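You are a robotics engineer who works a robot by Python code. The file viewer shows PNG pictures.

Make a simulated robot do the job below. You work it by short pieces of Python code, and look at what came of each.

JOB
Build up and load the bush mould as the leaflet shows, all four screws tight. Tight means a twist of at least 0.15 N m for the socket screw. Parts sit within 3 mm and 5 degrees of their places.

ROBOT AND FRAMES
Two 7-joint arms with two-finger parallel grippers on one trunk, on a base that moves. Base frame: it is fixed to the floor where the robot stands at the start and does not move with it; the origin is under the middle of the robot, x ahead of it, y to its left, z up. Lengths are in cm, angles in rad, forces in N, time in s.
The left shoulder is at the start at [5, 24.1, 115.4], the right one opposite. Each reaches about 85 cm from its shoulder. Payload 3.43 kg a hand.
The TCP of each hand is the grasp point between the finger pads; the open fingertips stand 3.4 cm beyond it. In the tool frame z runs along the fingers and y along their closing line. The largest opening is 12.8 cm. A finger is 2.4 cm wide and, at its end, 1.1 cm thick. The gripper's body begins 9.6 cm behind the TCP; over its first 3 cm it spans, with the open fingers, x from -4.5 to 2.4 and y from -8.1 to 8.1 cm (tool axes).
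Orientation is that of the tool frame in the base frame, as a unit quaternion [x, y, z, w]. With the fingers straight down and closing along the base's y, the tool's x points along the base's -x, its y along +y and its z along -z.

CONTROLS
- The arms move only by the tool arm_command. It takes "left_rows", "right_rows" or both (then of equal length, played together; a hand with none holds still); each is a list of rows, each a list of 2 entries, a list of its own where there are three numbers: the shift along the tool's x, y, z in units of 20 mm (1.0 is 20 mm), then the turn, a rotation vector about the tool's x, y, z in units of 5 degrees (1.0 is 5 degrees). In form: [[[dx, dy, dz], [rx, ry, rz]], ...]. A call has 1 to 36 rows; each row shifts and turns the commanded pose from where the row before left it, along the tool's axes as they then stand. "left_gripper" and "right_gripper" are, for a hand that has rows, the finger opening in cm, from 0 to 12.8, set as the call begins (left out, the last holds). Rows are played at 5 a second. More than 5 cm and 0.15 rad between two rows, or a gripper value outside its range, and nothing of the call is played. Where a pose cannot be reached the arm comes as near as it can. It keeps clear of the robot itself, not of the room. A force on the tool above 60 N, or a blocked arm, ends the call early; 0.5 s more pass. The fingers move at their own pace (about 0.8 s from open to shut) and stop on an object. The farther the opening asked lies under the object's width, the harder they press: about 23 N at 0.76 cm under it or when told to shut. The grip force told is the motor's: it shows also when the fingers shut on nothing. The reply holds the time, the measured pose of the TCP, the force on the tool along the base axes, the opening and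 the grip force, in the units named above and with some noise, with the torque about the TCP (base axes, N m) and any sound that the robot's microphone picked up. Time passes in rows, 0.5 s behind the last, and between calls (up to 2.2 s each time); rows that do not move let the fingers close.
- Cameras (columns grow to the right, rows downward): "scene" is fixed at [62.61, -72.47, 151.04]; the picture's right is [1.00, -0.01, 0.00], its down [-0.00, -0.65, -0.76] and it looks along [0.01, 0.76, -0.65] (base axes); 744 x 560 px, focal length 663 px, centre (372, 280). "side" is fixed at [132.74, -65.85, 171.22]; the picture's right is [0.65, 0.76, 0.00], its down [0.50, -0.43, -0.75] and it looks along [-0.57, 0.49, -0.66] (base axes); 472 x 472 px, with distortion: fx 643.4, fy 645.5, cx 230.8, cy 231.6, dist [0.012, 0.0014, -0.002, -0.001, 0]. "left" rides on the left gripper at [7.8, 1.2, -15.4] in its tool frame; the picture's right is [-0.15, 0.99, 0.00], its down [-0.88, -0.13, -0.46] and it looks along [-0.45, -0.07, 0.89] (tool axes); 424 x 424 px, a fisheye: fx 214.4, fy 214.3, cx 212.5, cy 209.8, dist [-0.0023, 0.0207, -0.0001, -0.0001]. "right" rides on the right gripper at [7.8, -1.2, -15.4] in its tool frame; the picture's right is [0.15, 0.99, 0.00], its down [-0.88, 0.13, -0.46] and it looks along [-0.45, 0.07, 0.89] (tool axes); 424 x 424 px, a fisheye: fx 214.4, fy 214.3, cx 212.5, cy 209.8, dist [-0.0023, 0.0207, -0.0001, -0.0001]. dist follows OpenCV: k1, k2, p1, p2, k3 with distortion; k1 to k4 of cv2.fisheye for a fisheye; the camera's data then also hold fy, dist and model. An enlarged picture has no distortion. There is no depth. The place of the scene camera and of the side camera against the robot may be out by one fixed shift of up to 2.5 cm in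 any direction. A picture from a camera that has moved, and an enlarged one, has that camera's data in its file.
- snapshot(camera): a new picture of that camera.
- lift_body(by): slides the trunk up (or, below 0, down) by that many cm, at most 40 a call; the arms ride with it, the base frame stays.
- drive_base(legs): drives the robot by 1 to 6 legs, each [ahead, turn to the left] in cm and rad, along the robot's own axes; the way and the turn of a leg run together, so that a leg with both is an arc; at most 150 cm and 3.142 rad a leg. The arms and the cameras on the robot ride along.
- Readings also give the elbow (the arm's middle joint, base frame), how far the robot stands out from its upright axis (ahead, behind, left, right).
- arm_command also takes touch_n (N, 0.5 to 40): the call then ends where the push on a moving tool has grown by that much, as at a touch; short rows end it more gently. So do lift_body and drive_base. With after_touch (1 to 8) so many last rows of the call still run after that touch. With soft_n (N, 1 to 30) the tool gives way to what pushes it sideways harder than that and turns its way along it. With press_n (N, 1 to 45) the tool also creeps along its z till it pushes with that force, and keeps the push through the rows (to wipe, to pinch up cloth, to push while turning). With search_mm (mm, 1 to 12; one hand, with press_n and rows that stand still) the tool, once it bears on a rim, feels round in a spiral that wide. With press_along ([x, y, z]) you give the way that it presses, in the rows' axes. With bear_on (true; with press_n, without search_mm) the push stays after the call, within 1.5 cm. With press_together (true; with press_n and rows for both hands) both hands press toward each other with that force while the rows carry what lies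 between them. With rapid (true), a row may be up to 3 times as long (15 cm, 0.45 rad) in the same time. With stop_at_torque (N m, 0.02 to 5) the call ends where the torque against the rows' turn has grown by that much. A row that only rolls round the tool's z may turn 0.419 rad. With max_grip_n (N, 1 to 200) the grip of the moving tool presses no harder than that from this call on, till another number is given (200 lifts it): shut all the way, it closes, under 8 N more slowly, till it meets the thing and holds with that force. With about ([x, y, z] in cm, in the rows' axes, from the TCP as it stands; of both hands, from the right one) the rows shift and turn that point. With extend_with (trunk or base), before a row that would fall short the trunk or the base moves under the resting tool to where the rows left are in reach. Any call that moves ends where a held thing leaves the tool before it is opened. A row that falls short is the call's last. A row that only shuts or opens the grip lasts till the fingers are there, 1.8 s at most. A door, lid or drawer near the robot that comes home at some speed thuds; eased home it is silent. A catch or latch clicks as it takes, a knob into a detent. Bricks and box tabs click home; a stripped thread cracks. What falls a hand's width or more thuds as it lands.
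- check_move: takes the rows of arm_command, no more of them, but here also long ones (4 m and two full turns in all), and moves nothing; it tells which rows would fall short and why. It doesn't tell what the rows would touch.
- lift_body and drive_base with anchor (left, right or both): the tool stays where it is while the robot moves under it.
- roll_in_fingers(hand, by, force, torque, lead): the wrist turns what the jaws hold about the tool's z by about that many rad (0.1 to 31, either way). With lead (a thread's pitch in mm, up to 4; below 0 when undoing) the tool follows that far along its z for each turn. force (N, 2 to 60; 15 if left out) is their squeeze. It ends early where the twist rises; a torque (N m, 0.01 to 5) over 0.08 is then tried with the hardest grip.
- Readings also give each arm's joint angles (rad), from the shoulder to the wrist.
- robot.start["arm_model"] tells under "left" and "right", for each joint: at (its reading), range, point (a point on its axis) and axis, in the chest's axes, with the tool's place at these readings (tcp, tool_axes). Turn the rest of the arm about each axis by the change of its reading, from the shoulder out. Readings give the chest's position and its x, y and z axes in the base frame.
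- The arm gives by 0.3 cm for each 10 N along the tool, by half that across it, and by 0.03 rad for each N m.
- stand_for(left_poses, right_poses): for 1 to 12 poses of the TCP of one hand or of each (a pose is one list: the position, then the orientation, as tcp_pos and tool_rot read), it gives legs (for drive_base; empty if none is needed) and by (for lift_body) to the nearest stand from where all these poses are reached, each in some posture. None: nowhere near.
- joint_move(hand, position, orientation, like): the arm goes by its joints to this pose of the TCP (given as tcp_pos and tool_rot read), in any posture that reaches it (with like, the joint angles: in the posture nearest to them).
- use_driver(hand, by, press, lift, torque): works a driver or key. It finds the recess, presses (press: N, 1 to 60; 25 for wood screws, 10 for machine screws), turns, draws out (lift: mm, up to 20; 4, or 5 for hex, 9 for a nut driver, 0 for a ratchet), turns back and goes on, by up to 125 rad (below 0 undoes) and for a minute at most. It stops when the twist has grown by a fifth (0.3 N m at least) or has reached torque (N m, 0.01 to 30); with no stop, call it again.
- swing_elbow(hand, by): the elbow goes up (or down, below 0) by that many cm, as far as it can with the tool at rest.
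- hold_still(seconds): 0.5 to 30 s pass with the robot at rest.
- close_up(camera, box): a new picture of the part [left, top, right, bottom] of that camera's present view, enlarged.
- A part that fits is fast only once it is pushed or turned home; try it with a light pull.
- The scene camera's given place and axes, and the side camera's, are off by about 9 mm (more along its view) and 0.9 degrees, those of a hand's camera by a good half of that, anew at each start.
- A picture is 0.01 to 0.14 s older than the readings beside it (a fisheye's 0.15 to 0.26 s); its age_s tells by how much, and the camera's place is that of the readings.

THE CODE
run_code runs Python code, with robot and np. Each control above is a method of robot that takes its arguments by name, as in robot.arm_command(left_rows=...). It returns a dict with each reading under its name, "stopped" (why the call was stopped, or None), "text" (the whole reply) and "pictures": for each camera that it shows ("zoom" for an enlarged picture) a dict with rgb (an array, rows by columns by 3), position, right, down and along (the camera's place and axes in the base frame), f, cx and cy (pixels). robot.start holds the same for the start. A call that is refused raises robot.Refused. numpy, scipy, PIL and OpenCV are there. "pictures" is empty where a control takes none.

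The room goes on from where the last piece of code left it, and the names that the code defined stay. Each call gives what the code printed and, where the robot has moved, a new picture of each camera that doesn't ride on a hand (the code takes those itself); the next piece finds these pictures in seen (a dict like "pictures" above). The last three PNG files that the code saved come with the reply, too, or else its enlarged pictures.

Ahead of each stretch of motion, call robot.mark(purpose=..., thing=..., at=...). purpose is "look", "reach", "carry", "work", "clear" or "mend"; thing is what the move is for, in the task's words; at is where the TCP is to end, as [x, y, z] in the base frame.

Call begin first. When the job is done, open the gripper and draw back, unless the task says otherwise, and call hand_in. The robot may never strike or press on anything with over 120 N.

Request:
begin()

```text
The code runs in /workdir/runs/start0.
clock: 0.0
left_tcp_pos: [38.59, 21.24, 106.77]
left_tool_rot: [0.0, 1.0, 0.0, 0.0]
left_force: [0.1, 0.3, -0.1]
left_ft_torque: [-0.03, -0.02, 0.0]
left_finger_gap: 12.81
left_finger_force: 0.1
left_joint angles: [-0.483, 2.484, 0.719, 1.976, 2.309, -1.299, 0.843]
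left_elbow: [17.95, 41.92, 137.22]
right_tcp_pos: [35.75, -10.19, 108.7]
right_tool_rot: [0.0, 1.0, 0.0, 0.0]
right_force: [-1.1, -0.5, -1.0]
right_ft_torque: [-0.01, 0.0, 0.01]
right_finger_gap: 12.78
right_finger_force: 0.0
right_joint angles: [1.803, 0.539, -1.262, 1.943, -1.213, 1.885, -1.649]
right_elbow: [31.74, -38.55, 122.28]
trunk travel left (down, up): [-32.5, 7.6]
robot x, y, heading: [0.02, -0.11, -0.002]
stands out: [43.4, 28.0, 49.2, 44.9]
chest position: [-0.02, -0.04, 115.41]
chest axes: [[1.0, 0.0, 0.0], [0.0, 1.0, 0.0], [0.0, 0.0, 1.0]]
at 0 s; pictures: scene, side
```

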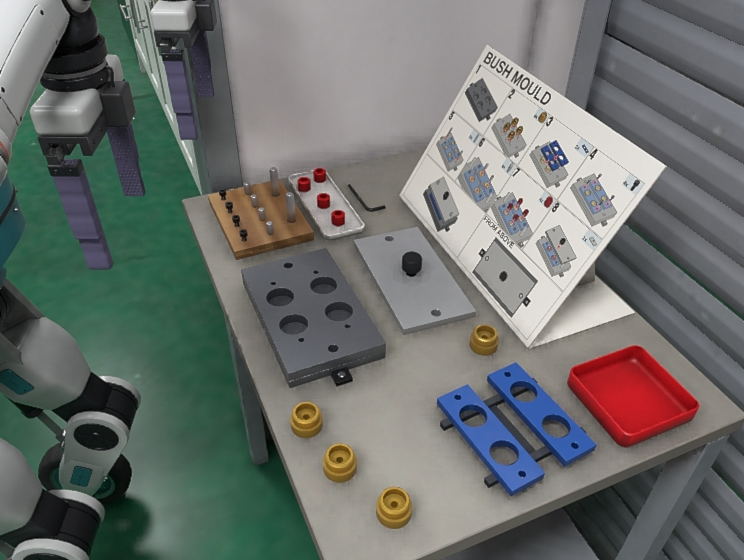

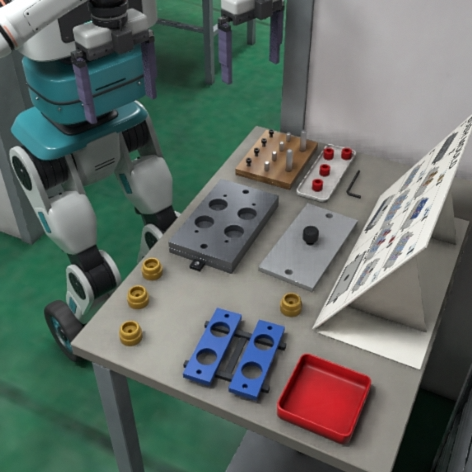

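```python
from PIL import Image
import cv2
print(robot.start.keys())
for k,v in robot.start['pictures'].items():
    print(k,{a:b for a,b in v.items() if a!='rgb'})
print(robot.start['arm_model'])
def cu(cam,box,name=None):
    r=robot.close_up(camera=cam,box=box)
    p=r['pictures']['zoom']
    if name: Image.fromarray(p['rgb']).save(name)
    return p
a=cu('scene',[390,35,680,355],'a.png')
print(a['rgb'].shape,{k:v for k,v in a.items() if k!='rgb'})
```

```text
dict_keys(['stopped', 'text', 'clock', 'left_tcp_pos', 'left_tool_rot', 'left_force', 'left_ft_torque', 'left_finger_gap', 'left_finger_force', 'left_joint angles', 'left_elbow', 'right_tcp_pos', 'right_tool_rot', 'right_force', 'right_ft_torque', 'right_finger_gap', 'right_finger_force', 'right_joint angles', 'right_elbow', 'trunk travel left (down, up)', 'robot x, y, heading', 'stands out', 'chest position', 'chest axes', 'pictures', 'arm_model'])
scene {'position': array([ 62.61, -72.47, 151.04]), 'right': array([ 1.    , -0.0066,  0.    ]), 'down': array([-0.0043, -0.6501, -0.7598]), 'along': array([ 0.005 ,  0.7598, -0.6502]), 'f': 663.4, 'cx': 372.0, 'cy': 280.0, 'age_s': 0.039}
right {'position': array([ 28.03, -11.28, 124.09]), 'right': array([-0.1461,  0.9893,  0.0032]), 'down': array([0.8808, 0.1286, 0.4558]), 'along': array([ 0.4504,  0.0694, -0.8901]), 'f': 214.4, 'cx': 212.5, 'cy': 209.8, 'fy': 214.3, 'dist': array([-0.0023,  0.0207, -0.0001, -0.0001]), 'model': 'fisheye', 'age_s': 0.156}
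left {'position': array([ 30.95,  22.27, 122.22]), 'right': array([ 0.1469,  0.9891, -0.001 ]), 'down': array([ 0.88  , -0.1302,  0.4568]), 'along': array([ 0.4517, -0.068 , -0.8896]), 'f': 214.4, 'cx': 212.5, 'cy': 209.8, 'fy': 214.3, 'dist': array([-0.0023,  0.0207, -0.0001, -0.0001]), 'model': 'fisheye', 'age_s': 0.227}
side {'position': array([132.74, -65.85, 171.22]), 'right': array([0.6506, 0.7594, 0.    ]), 'down': array([ 0.503 , -0.4309, -0.7492]), 'along': array([-0.569 ,  0.4874, -0.6623]), 'f': 643.4, 'cx': 230.8, 'cy': 231.6, 'fy': 645.5, 'dist': array([ 0.012 ,  0.0014, -0.002 , -0.001 ,  0.    ]), 'model': 'radial', 'age_s': 0.028}
{'left': {'at': [-0.48293, 2.48378, 0.71942, 1.97519, 2.30837, -1.29835, 0.84387], 'range': [[-1.15192, 2.96706], [-0.40143, 2.56563], [-2.56563, 2.56563], [0.03491, 2.51327], [-2.86234, 2.86234], [-2.00713, 2.00713], [-3.00197, 3.00197]], 'point': [[5.0, 17.67, 0.0], [5.0, 24.11, 0.0], [8.42, 29.8, 6.52], [18.1, 42.03, 21.74], [25.59, 35.83, 20.45], [38.64, 21.14, 14.97], [38.64, 21.14, 9.47]], 'axis': [[0.0, -1.0, 0.0], [0.8856, 0.0, -0.4644], [-0.3675, -0.6114, -0.7008], [0.37, 0.5952, -0.7133], [-0.6399, 0.7199, 0.2688], [-0.7473, -0.6645, 0.0006], [0.0003, 0.0006, 1.0]], 'slides': [False, False, False, False, False, False, False], 'tcp': [38.64, 21.13, -8.63], 'tool_axes': [[-1.0, 0.0002, 0.0003], [0.0002, 1.0, -0.0006], [-0.0003, -0.0006, -1.0]]}, 'right': {'at': [1.80293, 0.53931, -1.2617, 1.94308, -1.21353, 1.88461, -1.64951], 'range': [[-1.15192, 2.96706], [-0.40143, 2.56563], [-2.56563, 2.56563], [0.03491, 2.51327], [-2.86234, 2.86234], [-2.00713, 2.00713], [-3.00197, 3.00197]], 'point': [[5.0, -17.68, 0.0], [5.0, -24.12, 0.0], [12.77, -28.89, 1.84], [31.7, -38.4, 6.94], [34.27, -29.66, 10.57], [35.79, -10.32, 16.87],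 [35.79, -10.32, 11.37]], 'axis': [[0.0, -1.0, 0.0], [0.2301, 0.0, -0.9732], [0.835, -0.5135, 0.1974], [-0.3712, -0.261, 0.8911], [0.0746, 0.9482, 0.3088], [-0.9969, 0.0783, 0.0002], [-0.0002, 0.0001, -1.0]], 'slides': [False, False, False, False, False, False, False], 'tcp': [35.78, -10.31, -6.73], 'tool_axes': [[-1.0, -0.0003, 0.0002], [-0.0003, 1.0, 0.0001], [-0.0002, 0.0001, -1.0]]}}
(560, 744, 3) {'position': array([ 62.61, -72.47, 151.04]), 'right': array([ 1.    , -0.0066,  0.    ]), 'down': array([-0.0043, -0.6501, -0.7598]), 'along': array([ 0.005 ,  0.7598, -0.6502]), 'f': 1161.0, 'cx': 93.0, 'cy': 428.8, 'age_s': 0.039}
at 0 s; pictures: a.png
```

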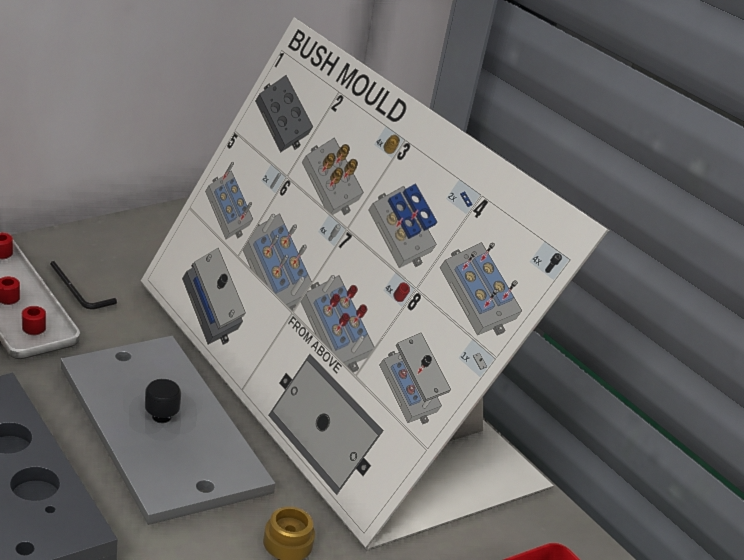

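```python
a=cu('scene',[440,60,564,153],'a.png')
a=cu('scene',[510,110,660,230],'b.png')
a=cu('scene',[420,115,544,208],'c.png')
```

```text
at 0 s; pictures: a.png, b.png, c.png
```

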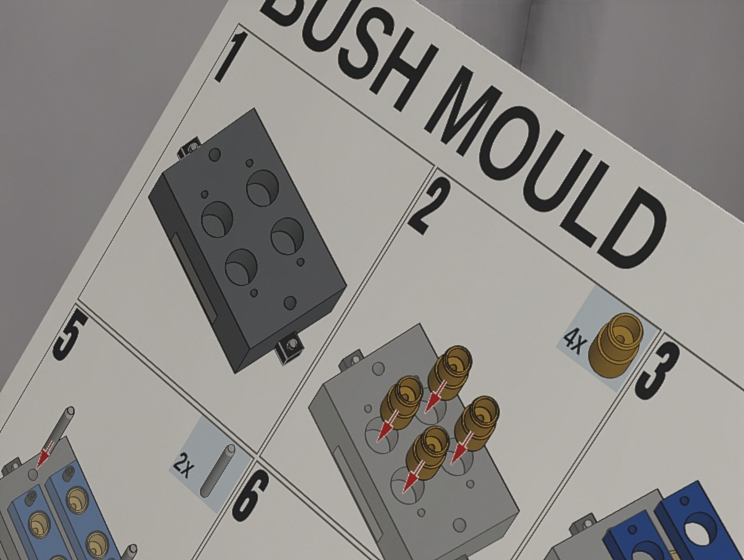

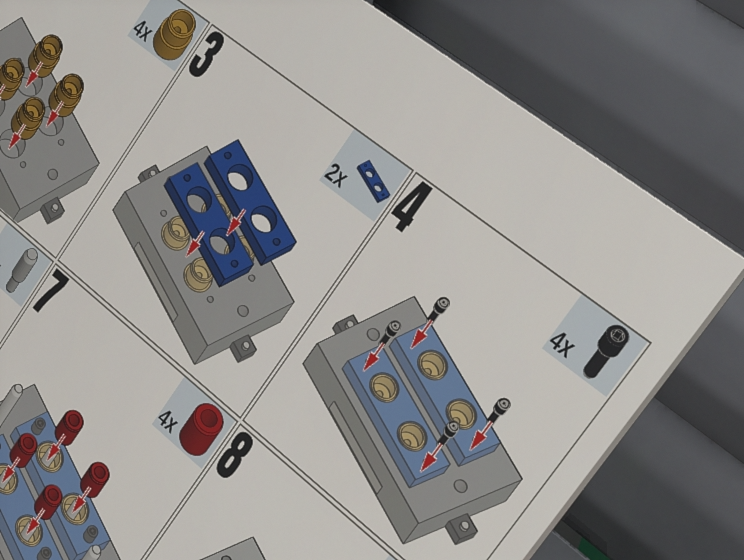

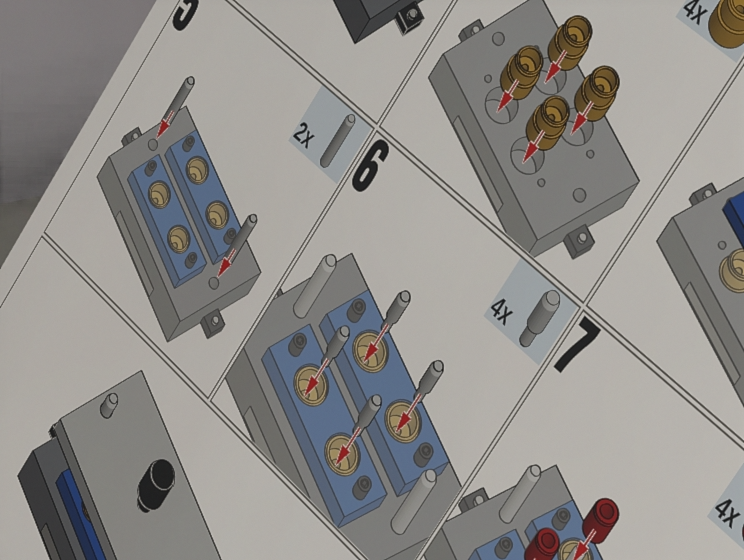

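```python
a=cu('scene',[470,175,614,283],'a.png')
a=cu('scene',[400,160,540,265],'b.png')
a=cu('scene',[455,215,595,330],'c.png')
```

```text
at 0 s; pictures: a.png, b.png, c.png
```

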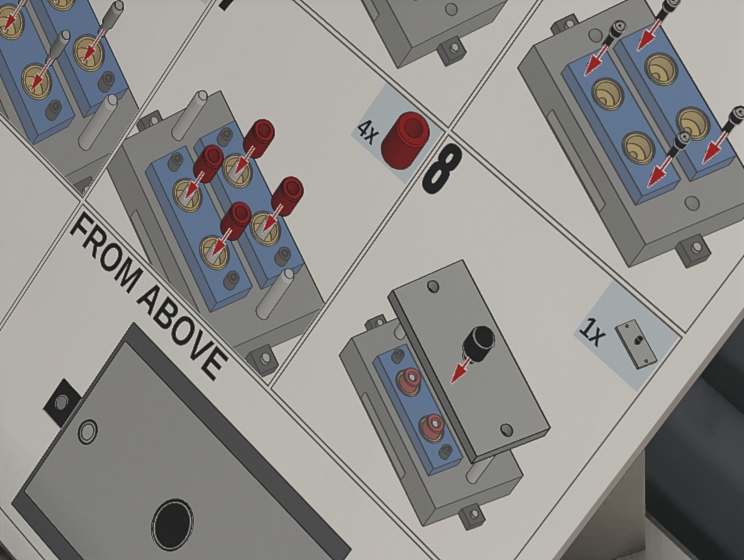

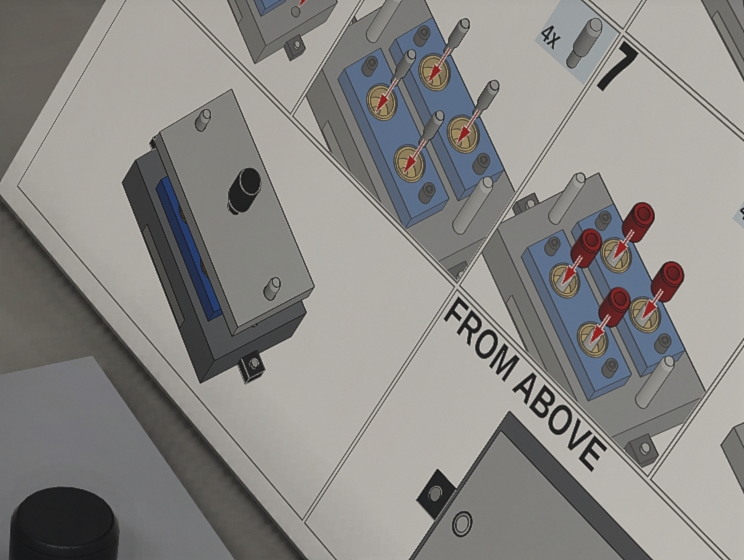

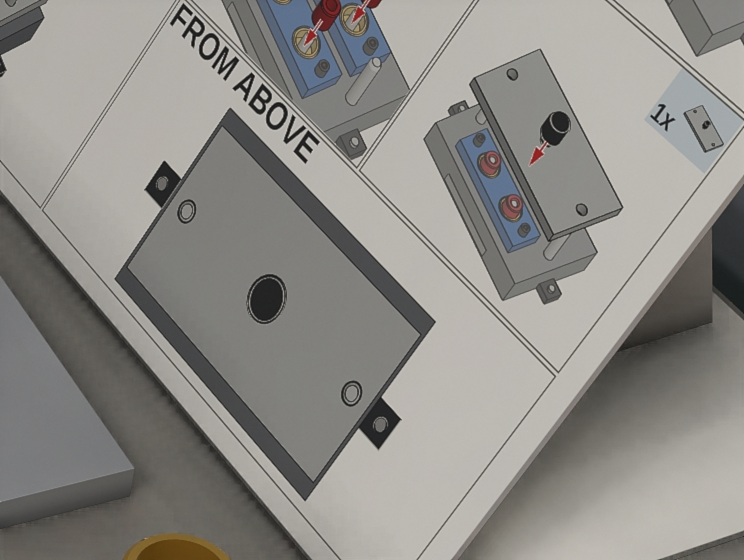

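```python
a=cu('scene',[200,150,400,280],'a.png')
a=cu('scene',[230,235,430,400],'b.png')
a=cu('scene',[420,320,620,510],'c.png')
```

```text
at 0 s; pictures: a.png, b.png, c.png
```

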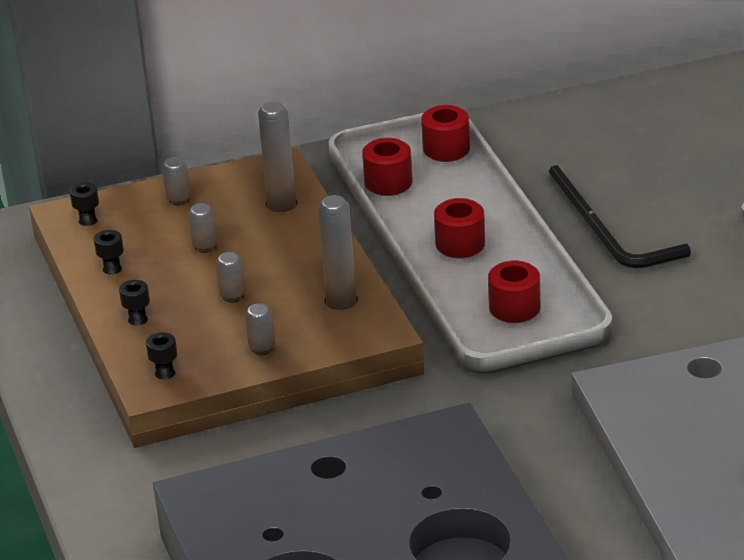

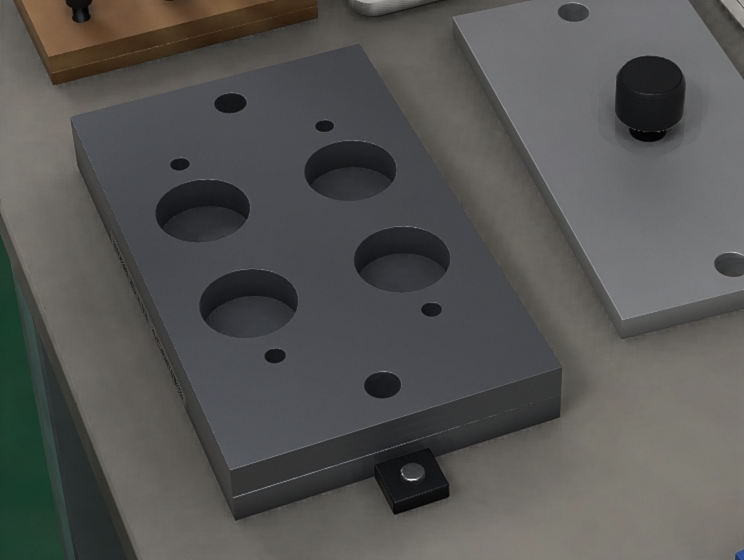

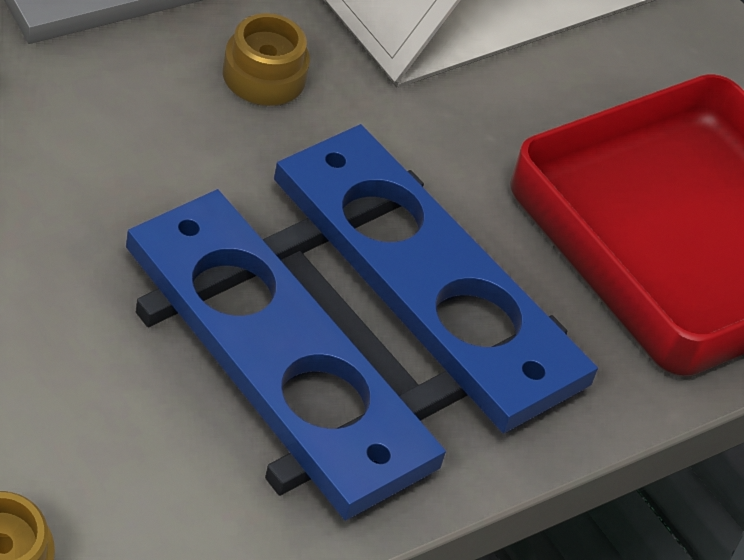

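```python
def snap(cam,name=None,scale=1):
    r=robot.snapshot(camera=cam)
    p=r['pictures'][cam]
    if name:
        im=Image.fromarray(p['rgb'])
        if scale!=1: im=im.resize((int(im.width*scale),int(im.height*scale)),Image.LANCZOS)
        im.save(name)
    return p
L0=snap('left','a.png',2); R0=snap('right','b.png',2)
print({k:v for k,v in L0.items() if k!='rgb'})
a=cu('side',[220,120,380,280],'c.png')
```

```text
{'position': array([ 30.95,  22.27, 122.22]), 'right': array([ 0.1469,  0.9891, -0.001 ]), 'down': array([ 0.88  , -0.1302,  0.4568]), 'along': array([ 0.4517, -0.068 , -0.8896]), 'f': 214.4, 'cx': 212.5, 'cy': 209.8, 'fy': 214.3, 'dist': array([-0.0023,  0.0207, -0.0001, -0.0001]), 'model': 'fisheye', 'age_s': 0.227}
at 0 s; pictures: a.png, b.png, c.png
```

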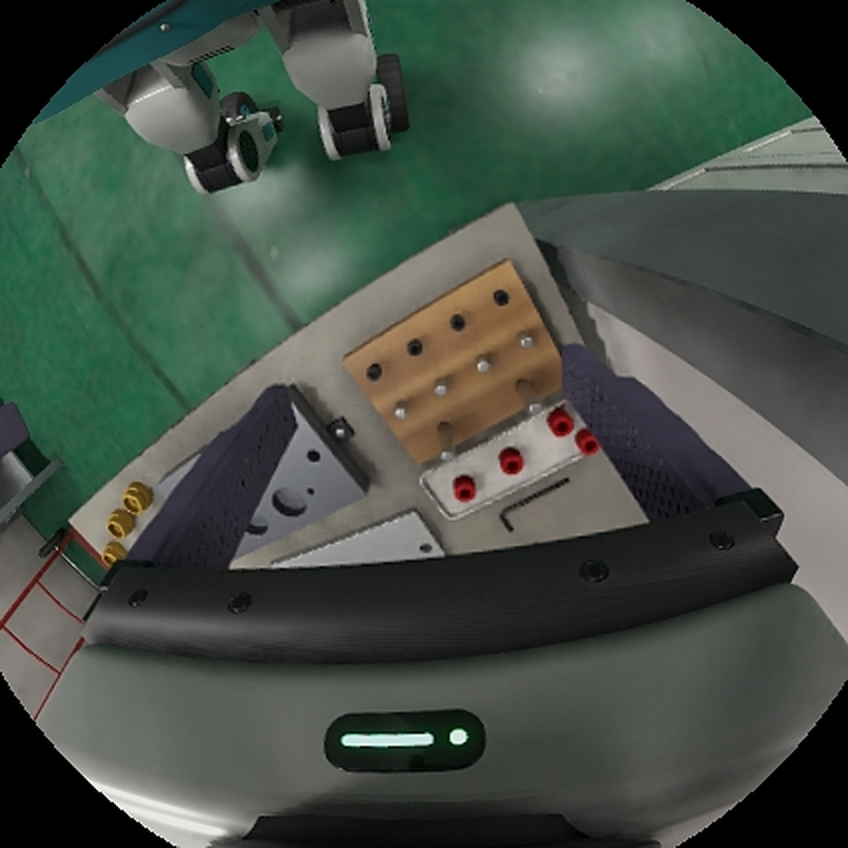

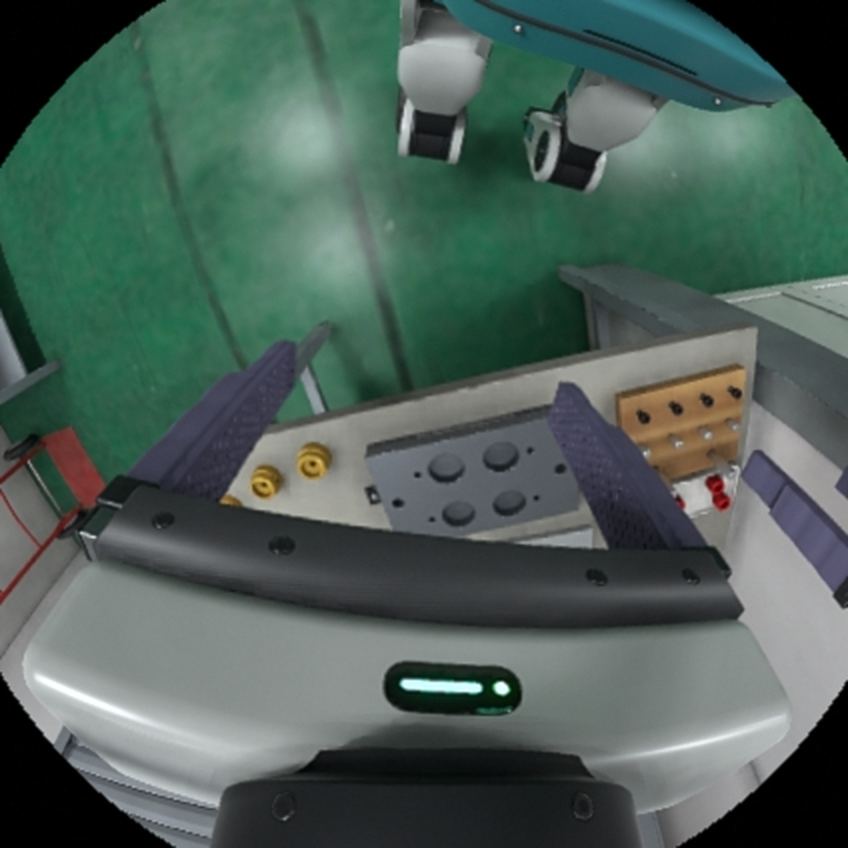

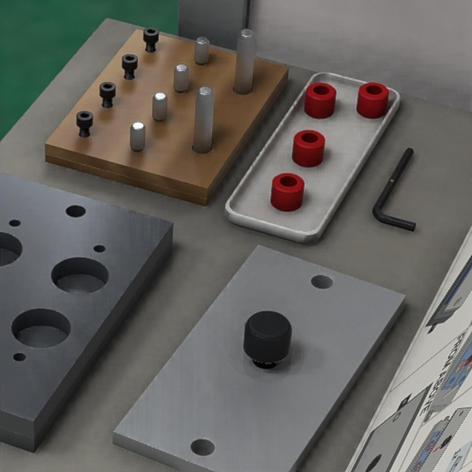

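```python
Z={}
Z['L_rack']=cu('left',[165,120,305,270],'a.png')
Z['R_base']=cu('right',[175,185,305,285],'b.png')
Z['R_rack']=cu('right',[295,165,385,265],'c.png')
for k in Z: print(k,Z[k]['rgb'].shape,{a:b for a,b in Z[k].items() if a!='rgb'})
```

```text
L_rack (424, 424, 3) {'position': array([ 30.95,  22.27, 122.22]), 'right': array([ 0.1469,  0.9891, -0.001 ]), 'down': array([ 0.88  , -0.1302,  0.4568]), 'along': array([ 0.4517, -0.068 , -0.8896]), 'f': 539.7, 'cx': 143.8, 'cy': 257.3, 'age_s': 0.227}
R_base (424, 424, 3) {'position': array([ 28.03, -11.28, 124.09]), 'right': array([-0.1461,  0.9893,  0.0032]), 'down': array([0.8808, 0.1286, 0.4558]), 'along': array([ 0.4504,  0.0694, -0.8901]), 'f': 636.6, 'cx': 117.3, 'cy': 126.6, 'age_s': 0.156}
R_rack (424, 424, 3) {'position': array([ 28.03, -11.28, 124.09]), 'right': array([-0.1461,  0.9893,  0.0032]), 'down': array([0.8808, 0.1286, 0.4558]), 'along': array([ 0.4504,  0.0694, -0.8901]), 'f': 649.4, 'cx': -263.3, 'cy': 190.3, 'age_s': 0.156}
at 0 s; pictures: a.png, b.png, c.png
```

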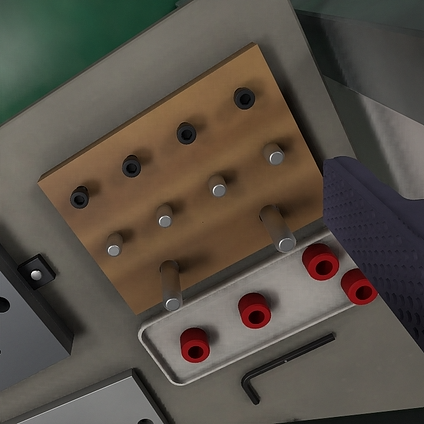

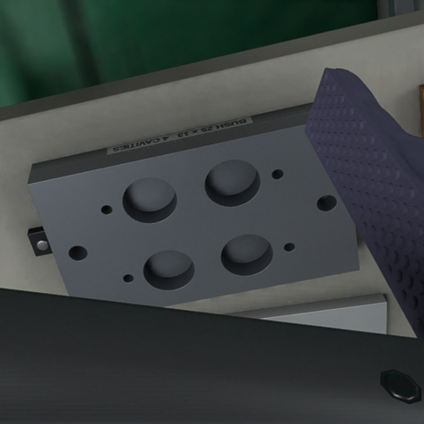

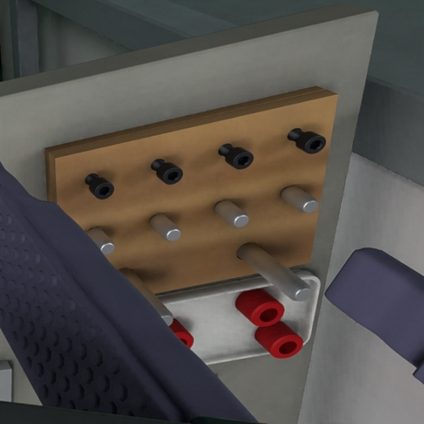

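```python
from scipy.spatial.transform import Rotation as Rot
from scipy.optimize import least_squares
np.set_printoptions(precision=3,suppress=True,linewidth=160)
Z['S_rack']=cu('scene',[200,150,400,280])
Z['S_base']=cu('scene',[230,235,430,400])
Z['S_ret']=cu('scene',[420,320,620,510])
Z['S_ins']=cu('scene',[270,390,440,540])
Z['S_lid']=cu('scene',[345,215,515,365])
Z['D_rack']=cu('side',[220,120,380,280])
Z['D_base']=cu('side',[160,165,285,290])
Z['D_ret']=cu('side',[175,285,310,420])
Z['D_ins']=cu('side',[90,245,200,355])
Z['L_base']=cu('left',[105,195,235,295])
Z['R_ins']=cu('right',[100,205,180,265])
def show(keys,scale=2,names=('a.png','b.png','c.png')):
    for k,n in zip(keys,names):
        im=Z[k]['rgb'] if isinstance(k,str) else k['rgb']
        s=scale if im.shape[1]<600 else 1
        Image.fromarray(cv2.resize(im,None,fx=s,fy=s,interpolation=cv2.INTER_CUBIC)).save(n)
show(['D_base','D_ret','D_ins'])
```

```text
at 0 s; pictures: a.png, b.png, c.png
```

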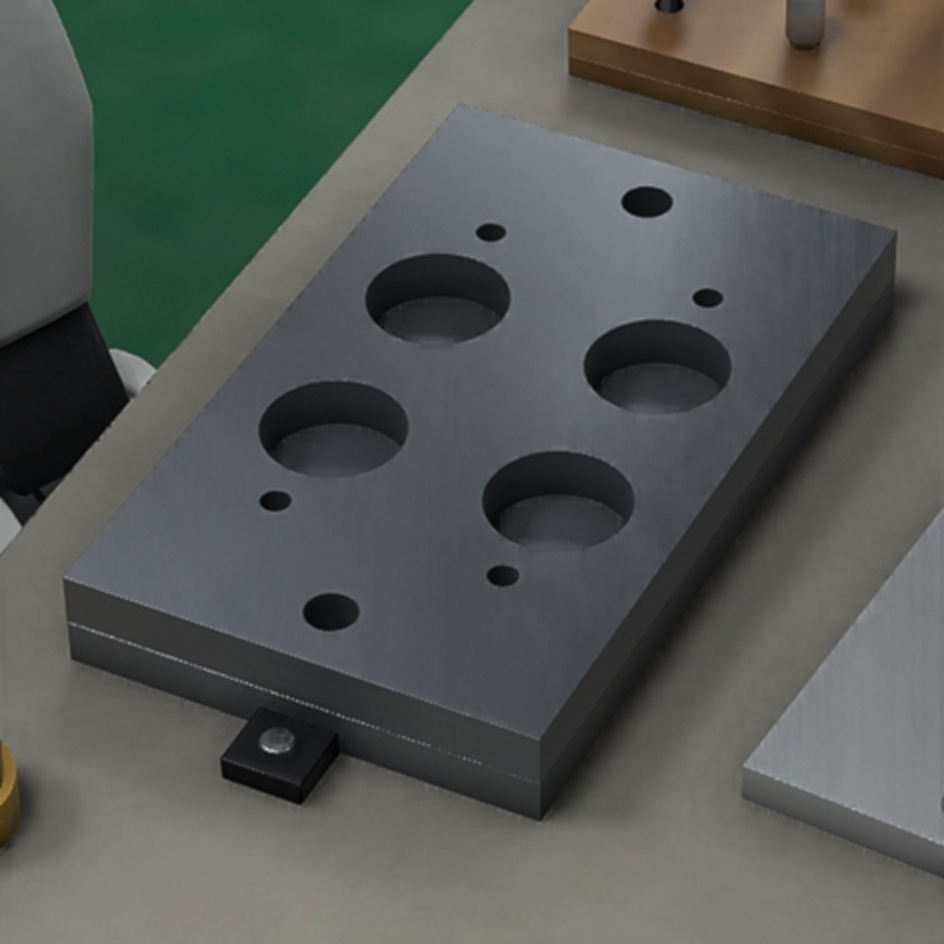

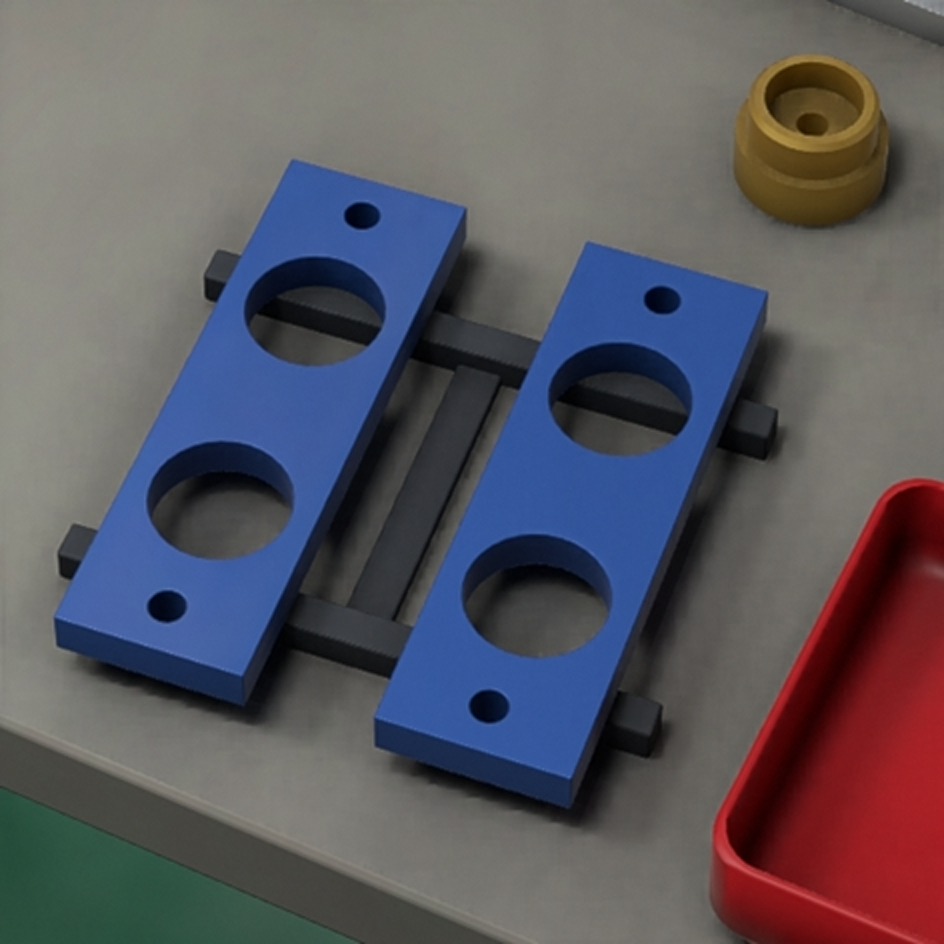

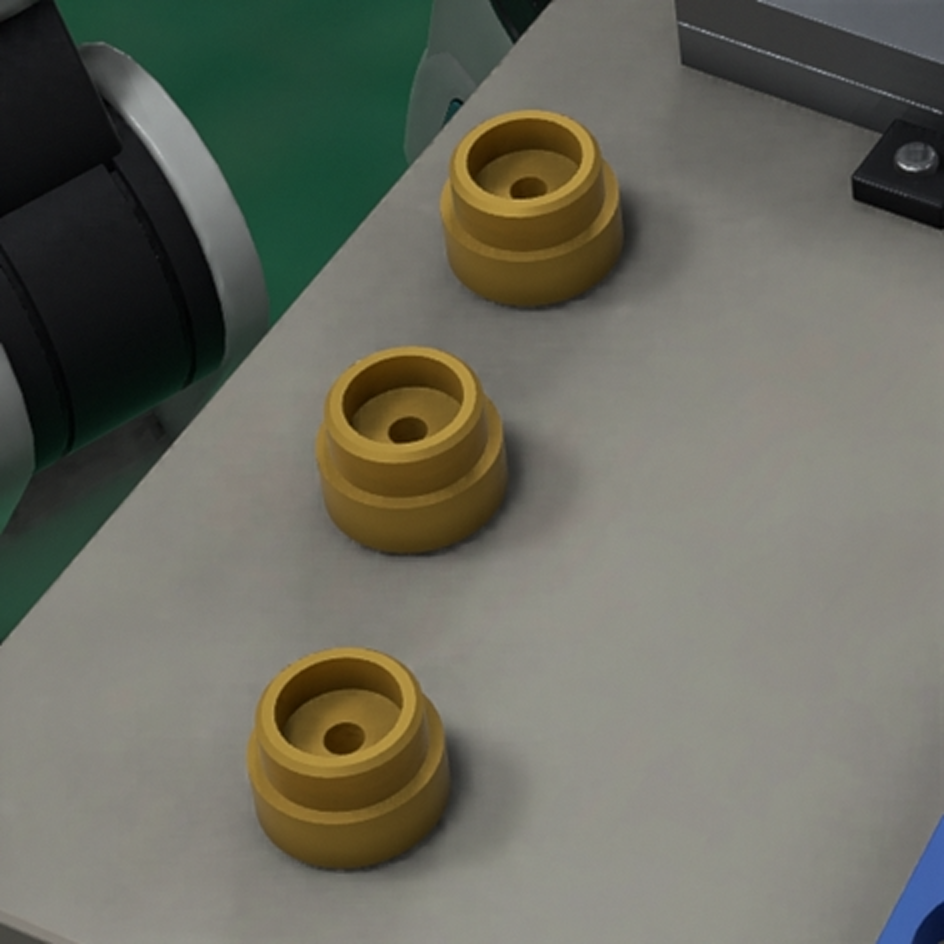

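```python
show(['S_ins','S_lid','L_base'])
```

```text
at 0 s; pictures: a.png, b.png, c.png
```

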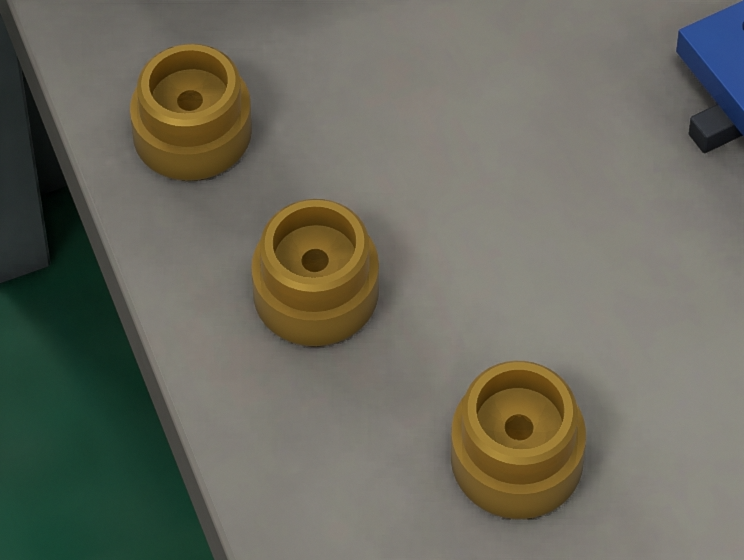

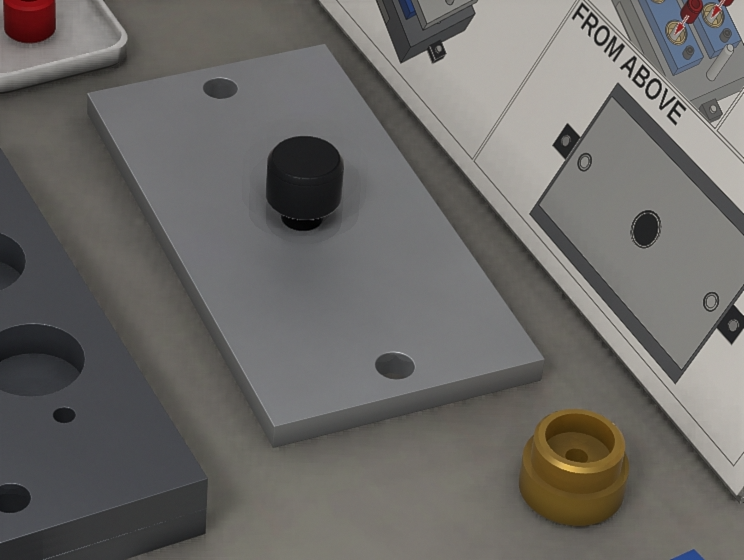

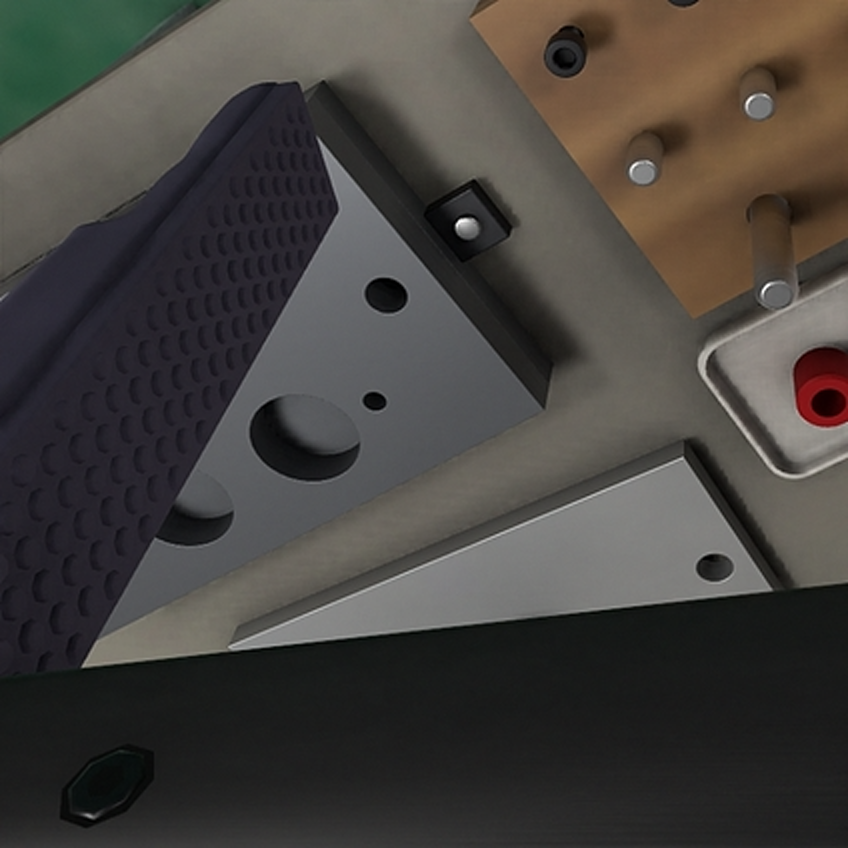

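```python
show(['R_ins','L_rack','R_base'])
```

```text
at 0 s; pictures: a.png, b.png, c.png
```

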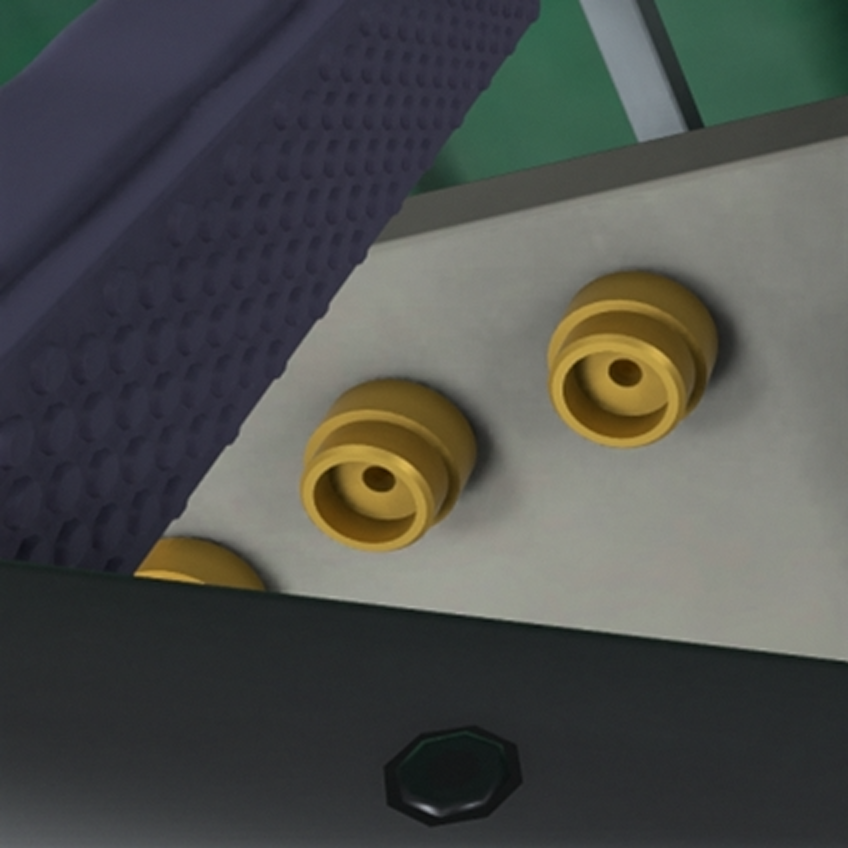

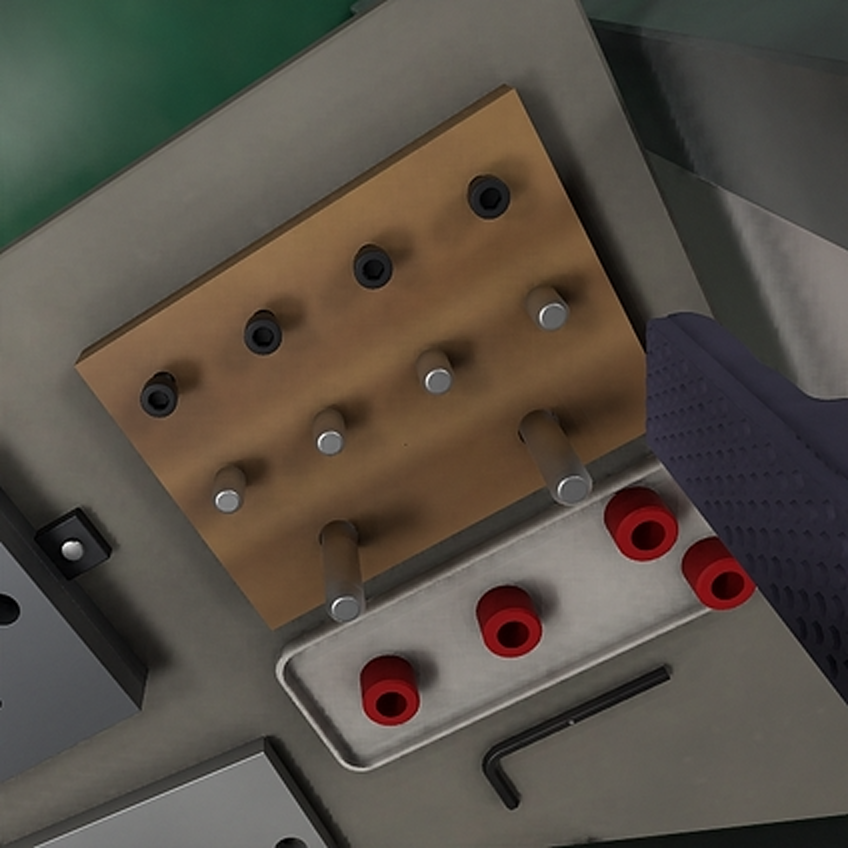

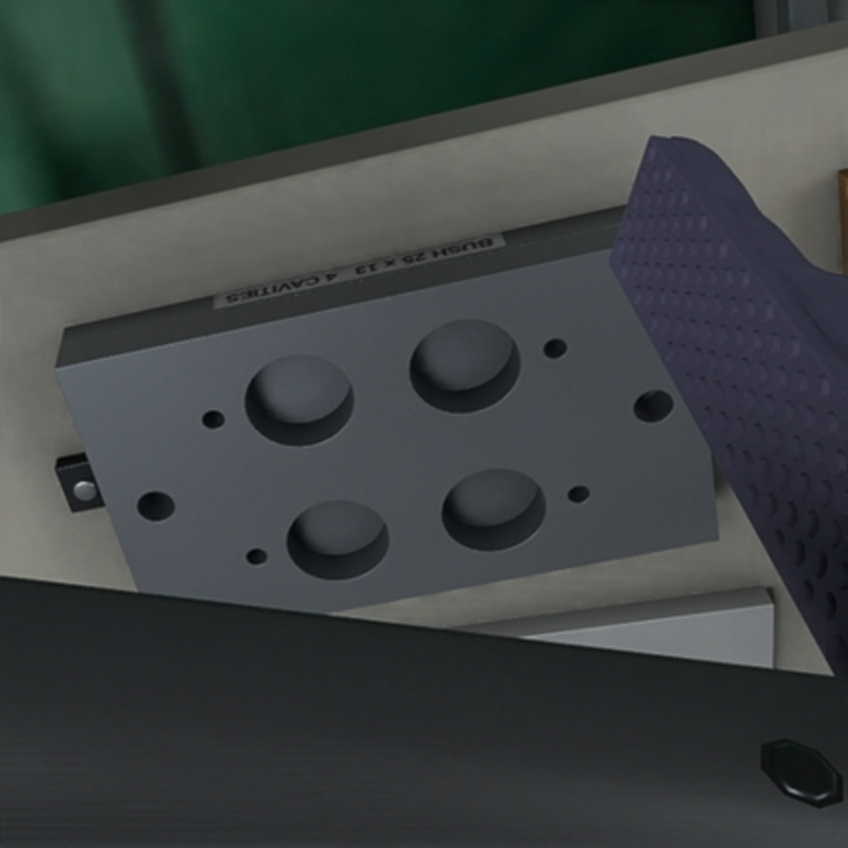

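```python
camof={'S':'scene','D':'side','L':'left','R':'right'}
obs=[]
def add(key,sc,d):
    for n,(u,v) in d.items(): obs.append((key,n,(u+0.5)/sc,(v+0.5)/sc))
add('S_base',1,dict(G1=(230,102),G2=(382,384),sA1=(179,164),sB1=(324,126),sA2=(275,355),sB2=(431,309),bFL=(71,117),bFR=(359,44),bNL=(231,470),bNR=(562,367),bNLb=(236,519),bNRb=(560,416),cA1=(202.5,210.5),cB1=(350,170.5),cA2=(248.5,303),cB2=(402,259),boltN=(413,471)))
add('D_base',2,dict(G1=(646,201),G2=(331,611),sA1=(490,232),sB1=(707,298),sA2=(275,500),sB2=(502,575),bFL=(461,103),bFR=(897,232),bNL=(63,578),bNR=(541,737),bNLb=(71,658),bNRb=(541,820),cA1=(438,299),cB1=(657,367),cA2=(333,429),cB2=(558,501),boltN=(277,739),lNL=(743,767)))
add('R_base',2,dict(G2=(156,506),G1=(653,406),sA2=(213,419),sA1=(555,348),sB2=(257,556),sB1=(579,494),bNL=(56,369),bFR=(718,540),bNLb=(65,328),cA2=(299,400),cA1=(465,366),cB2=(338,539),cB1=(493,509),boltN=(85,491),lFL=(774,603)))
add('L_base',2,dict(G1=(386,295),sB1=(374,401),bFR=(545,408),lH1=(714,567),lFL=(685,457),lNL=(229,647),cB1=(305,437)))
add('S_lid',1,dict(lH1=(220,88),lH2=(394,365),lFL=(87,94),lFR=(324,44),lNL=(274,427),lNR=(543,359),knob=(305,158),i4=(580,435)))
add('S_rack',1,dict(s1=(84,190),s2=(108,238),s3=(134,289),s4=(161,342),p1=(175,162),p2=(201,209),p3=(229,258),p4=(259,310),g1=(273,108),g2=(334,202),r1=(445,116),r2=(386,149),r3=(459,210),r4=(514,273),wFL=(30,204),wNL=(129,417),wNR=(423,344)))
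add('L_rack',2,dict(s1=(490,198),s2=(373,269),s3=(262,336),s4=(158,400),p1=(552,314),p2=(437,380),p3=(329,441),p4=(226,500),g1=(572,488),g2=(344,608),r1=(727,584),r2=(647,535),r3=(512,634),r4=(391,704),wFL=(514,89),wNL=(76,363),wNR=(273,630)))
add('R_rack',1,dict(s4=(104,190),s3=(172,175),s2=(243,160),s1=(315,144),p4=(107,247),p3=(173,234),p2=(241,220),p1=(311,206),g1=(303,294),r2=(268,314),r1=(287,347),wFL=(337,94),wNL=(55,157)))
add('D_rack',1,dict(s1=(151,33),s2=(129,59),s3=(107,87),s4=(84,116),p1=(202,42),p2=(181,69),p3=(159,98),p4=(137,127),g1=(247,34),g2=(204,92),r1=(374,90),r2=(321,90),r3=(309,138),r4=(288,181),lH1=(322,281),lH2=(203,447),lFL=(259,245),lFR=(406,294),knob=(268,324),wNL=(45,144),wNR=(208,188)))
add('S_ins',1,dict(i1=(188,80),i2=(314,239),i3=(520,404)))
add('D_ins',2,dict(i1=(525,157),i2=(403,398),i3=(339,703)))
add('R_ins',2,dict(i1=(616,394),i2=(365,501)))
add('D_ret',2,dict(i4=(814,95),Ah1=(362,215),Ah2=(167,606),Bh1=(662,299),Bh2=(489,706),Ac1=(315,311),Ac2=(220,500),Bc1=(620,399),Bc2=(537,596),AFL=(293,160),AFR=(466,208),ANL=(56,617),ANR=(243,677),BFL=(588,242),BFR=(767,291),BNL=(375,718),BNR=(571,780),BNRb=(569,808)))
add('S_ret',1,dict(Ah1=(188.5,227),Ah2=(378,453.5),Bh1=(335,160),Bh2=(533.5,370),Ac1=(234,282),Ac2=(325.5,391),Bc1=(383,211),Bc2=(478.5,312),AFL=(127,231),AFR=(218,189),ANL=(347,504),ANR=(445,453),BFL=(276,163),BFR=(361,124),BNL=(507,417),BNR=(598,369)))
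def Rm(p): return np.array([p['right'],p['down'],p['along']]).T
def orth(M):
    U,_,V=np.linalg.svd(M); return U@V
def campose(p,c):
    R=orth(Rm(p))
    return np.array(p['position'])+R@c[:3], R@Rot.from_rotvec(c[3:]).as_matrix()
def proj(p,c,X):
    o,R=campose(p,c); q=(np.atleast_2d(X)-o)@R
    return np.c_[p['f']*q[:,0]/q[:,2]+p['cx'],p['f']*q[:,1]/q[:,2]+p['cy']]
def ray(p,c,u,v):
    o,R=campose(p,c); d=R@np.array([(u-p['cx'])/p['f'],(v-p['cy'])/p['f'],1]); return o,d/np.linalg.norm(d)
def tri(rs):
    A=np.zeros((3,3));b=np.zeros(3)
    for o,d in rs:
        M=np.eye(3)-np.outer(d,d);A+=M;b+=M@o
    return np.linalg.solve(A,b)
names=[n for n in dict.fromkeys(o[1] for o in obs) if sum(o[1]==n for o in obs)>1]
ob=[o for o in obs if o[1] in names]
X0=np.array([tri([ray(Z[o[0]],np.zeros(6),o[2],o[3]) for o in ob if o[1]==n]) for n in names])
ck='SDLR'
levels=[['G1','G2','sA1','sA2','sB1','sB2','bFL','bFR','bNL','bNR','cA1','cA2','cB1','cB2'],['s1','s2','s3','s4'],['p1','p2','p3','p4'],['i1','i2','i3','i4'],['lH1','lH2','lFL','lFR','lNL'],[n for n in names if n[0] in 'AB']]
def res(x):
    C=x[:24].reshape(4,6);X=x[24:].reshape(-1,3);r=[]
    for k,n,u,v in ob:
        r+=list((proj(Z[k],C[ck.index(k[0])],X[names.index(n)])[0]-[u,v])/0.7)
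    for i in range(4):
        s=(1.5,0.012) if i<2 else (0.35,0.006)
        r+=list(C[i,:3]/s[0])+list(C[i,3:]/s[1])
    for l in levels:
        z=np.array([X[names.index(n),2] for n in l]); r+=list((z-z.mean())/0.02)
    return np.array(r)
sol=least_squares(res,np.r_[np.zeros(24),X0.ravel()],loss='soft_l1')
C=sol.x[:24].reshape(4,6);P=dict(zip(names,sol.x[24:].reshape(-1,3)))
print(C); print(np.sqrt(np.mean(sol.fun[:2*len(ob)]**2))*0.7)
for n in names: print(n,P[n])
```

```text
[[ 0.05  -0.285  0.884 -0.003  0.014 -0.002]
 [ 0.621  0.845  0.219  0.003 -0.005  0.013]
 [ 0.023  0.003  0.311  0.011  0.002  0.002]
 [-0.037 -0.02  -0.591 -0.002 -0.004 -0.007]]
0.3617595469617162
G1 [51.664  7.807 85.299]
G2 [59.085 -9.791 85.286]
sA1 [49.759  3.561 85.288]
sB1 [56.026  6.165 85.284]
sA2 [54.732 -8.174 85.29 ]
sB2 [60.972 -5.565 85.281]
bFL [44.554  6.871 85.28 ]
bFR [57.377 12.205 85.268]
bNL [ 53.445 -14.225  85.281]
bNR [66.264 -8.839 85.279]
bNLb [ 53.431 -14.228  82.406]
bNRb [66.252 -8.852 82.367]
cA1 [51.059  0.529 85.28 ]
cB1 [57.302  3.132 85.269]
cA2 [53.452 -5.172 85.28 ]
cB2 [59.712 -2.549 85.273]
boltN [ 60.319 -12.673  83.396]
lNL [69.    -4.382 83.398]
lFL [61.743 16.735 83.39 ]
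lH1 [67.681 17.084 83.401]
lH2 [73.91  -0.963 83.396]
lFR [72.588 20.453 83.396]
knob [70.783  8.005 86.674]
i4 [80.212 -6.646 85.158]
s1 [38.523 27.926 85.817]
s2 [40.256 23.886 85.825]
s3 [42.011 19.832 85.822]
s4 [43.752 15.825 85.825]
p1 [42.632 29.729 86.209]
p2 [44.369 25.662 86.211]
p3 [46.109 21.626 86.21 ]
p4 [47.862 17.6   86.21 ]
g1 [47.643 29.485 89.362]
g2 [51.134 21.365 89.421]
r1 [55.234 36.514 84.65 ]
r2 [52.457 33.335 84.695]
r3 [56.28  27.872 84.707]
r4 [59.029 22.616 84.722]
wFL [35.505 29.182 84.15 ]
wNL [42.567 12.795 84.021]
wNR [55.026 18.173 83.984]
i1 [ 56.029 -20.268  85.148]
i2 [ 60.301 -26.468  85.147]
i3 [ 66.459 -32.223  85.16 ]
Ah1 [ 75.126 -17.589  84.414]
Ah2 [ 81.233 -28.813  84.413]
Bh1 [ 82.125 -13.82   84.412]
Bh2 [ 88.252 -25.029  84.415]
Ac1 [ 76.719 -20.516  84.41 ]
Ac2 [ 79.669 -25.944  84.412]
Bc1 [ 83.728 -16.746  84.411]
Bc2 [ 86.689 -22.15   84.409]
AFL [ 72.484 -17.733  84.401]
AFR [ 76.676 -15.469  84.412]
ANL [ 79.684 -30.963  84.396]
ANR [ 83.883 -28.769  84.401]
BFL [ 79.495 -13.938  84.4  ]
BFR [ 83.671 -11.688  84.415]
BNL [ 86.708 -27.187  84.397]
BNR [ 90.911 -24.975  84.406]
at 0 s; pictures: none, as the robot has not moved
```

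```python
CC={'S':C[0].copy(),'D':C[1].copy(),'L':C[2].copy(),'R':C[3].copy()}
Z['S_r6']=cu('scene',[210,160,334,253])
Z['S_k6']=cu('scene',[290,150,414,243])
Z['L_s6']=cu('left',[175,160,235,220])
Z['L_r6']=cu('left',[215,205,295,275])
Z['L_s6b']=cu('left',[220,135,285,215])
show(['S_r6','S_k6','L_s6'])
for k in ['S_r6','S_k6','L_s6','L_r6','L_s6b']: print(k,Z[k]['f'],Z[k]['cx'],Z[k]['cy'])
```

```text
S_r6 3980.5 972.0 721.0
S_k6 3980.5 492.0 781.0
L_s6 1473.6 265.3 352.7
L_r6 1042.1 -12.6 51.6
L_s6b 1048.3 0.7 397.6
at 0 s; pictures: a.png, b.png, c.png
```

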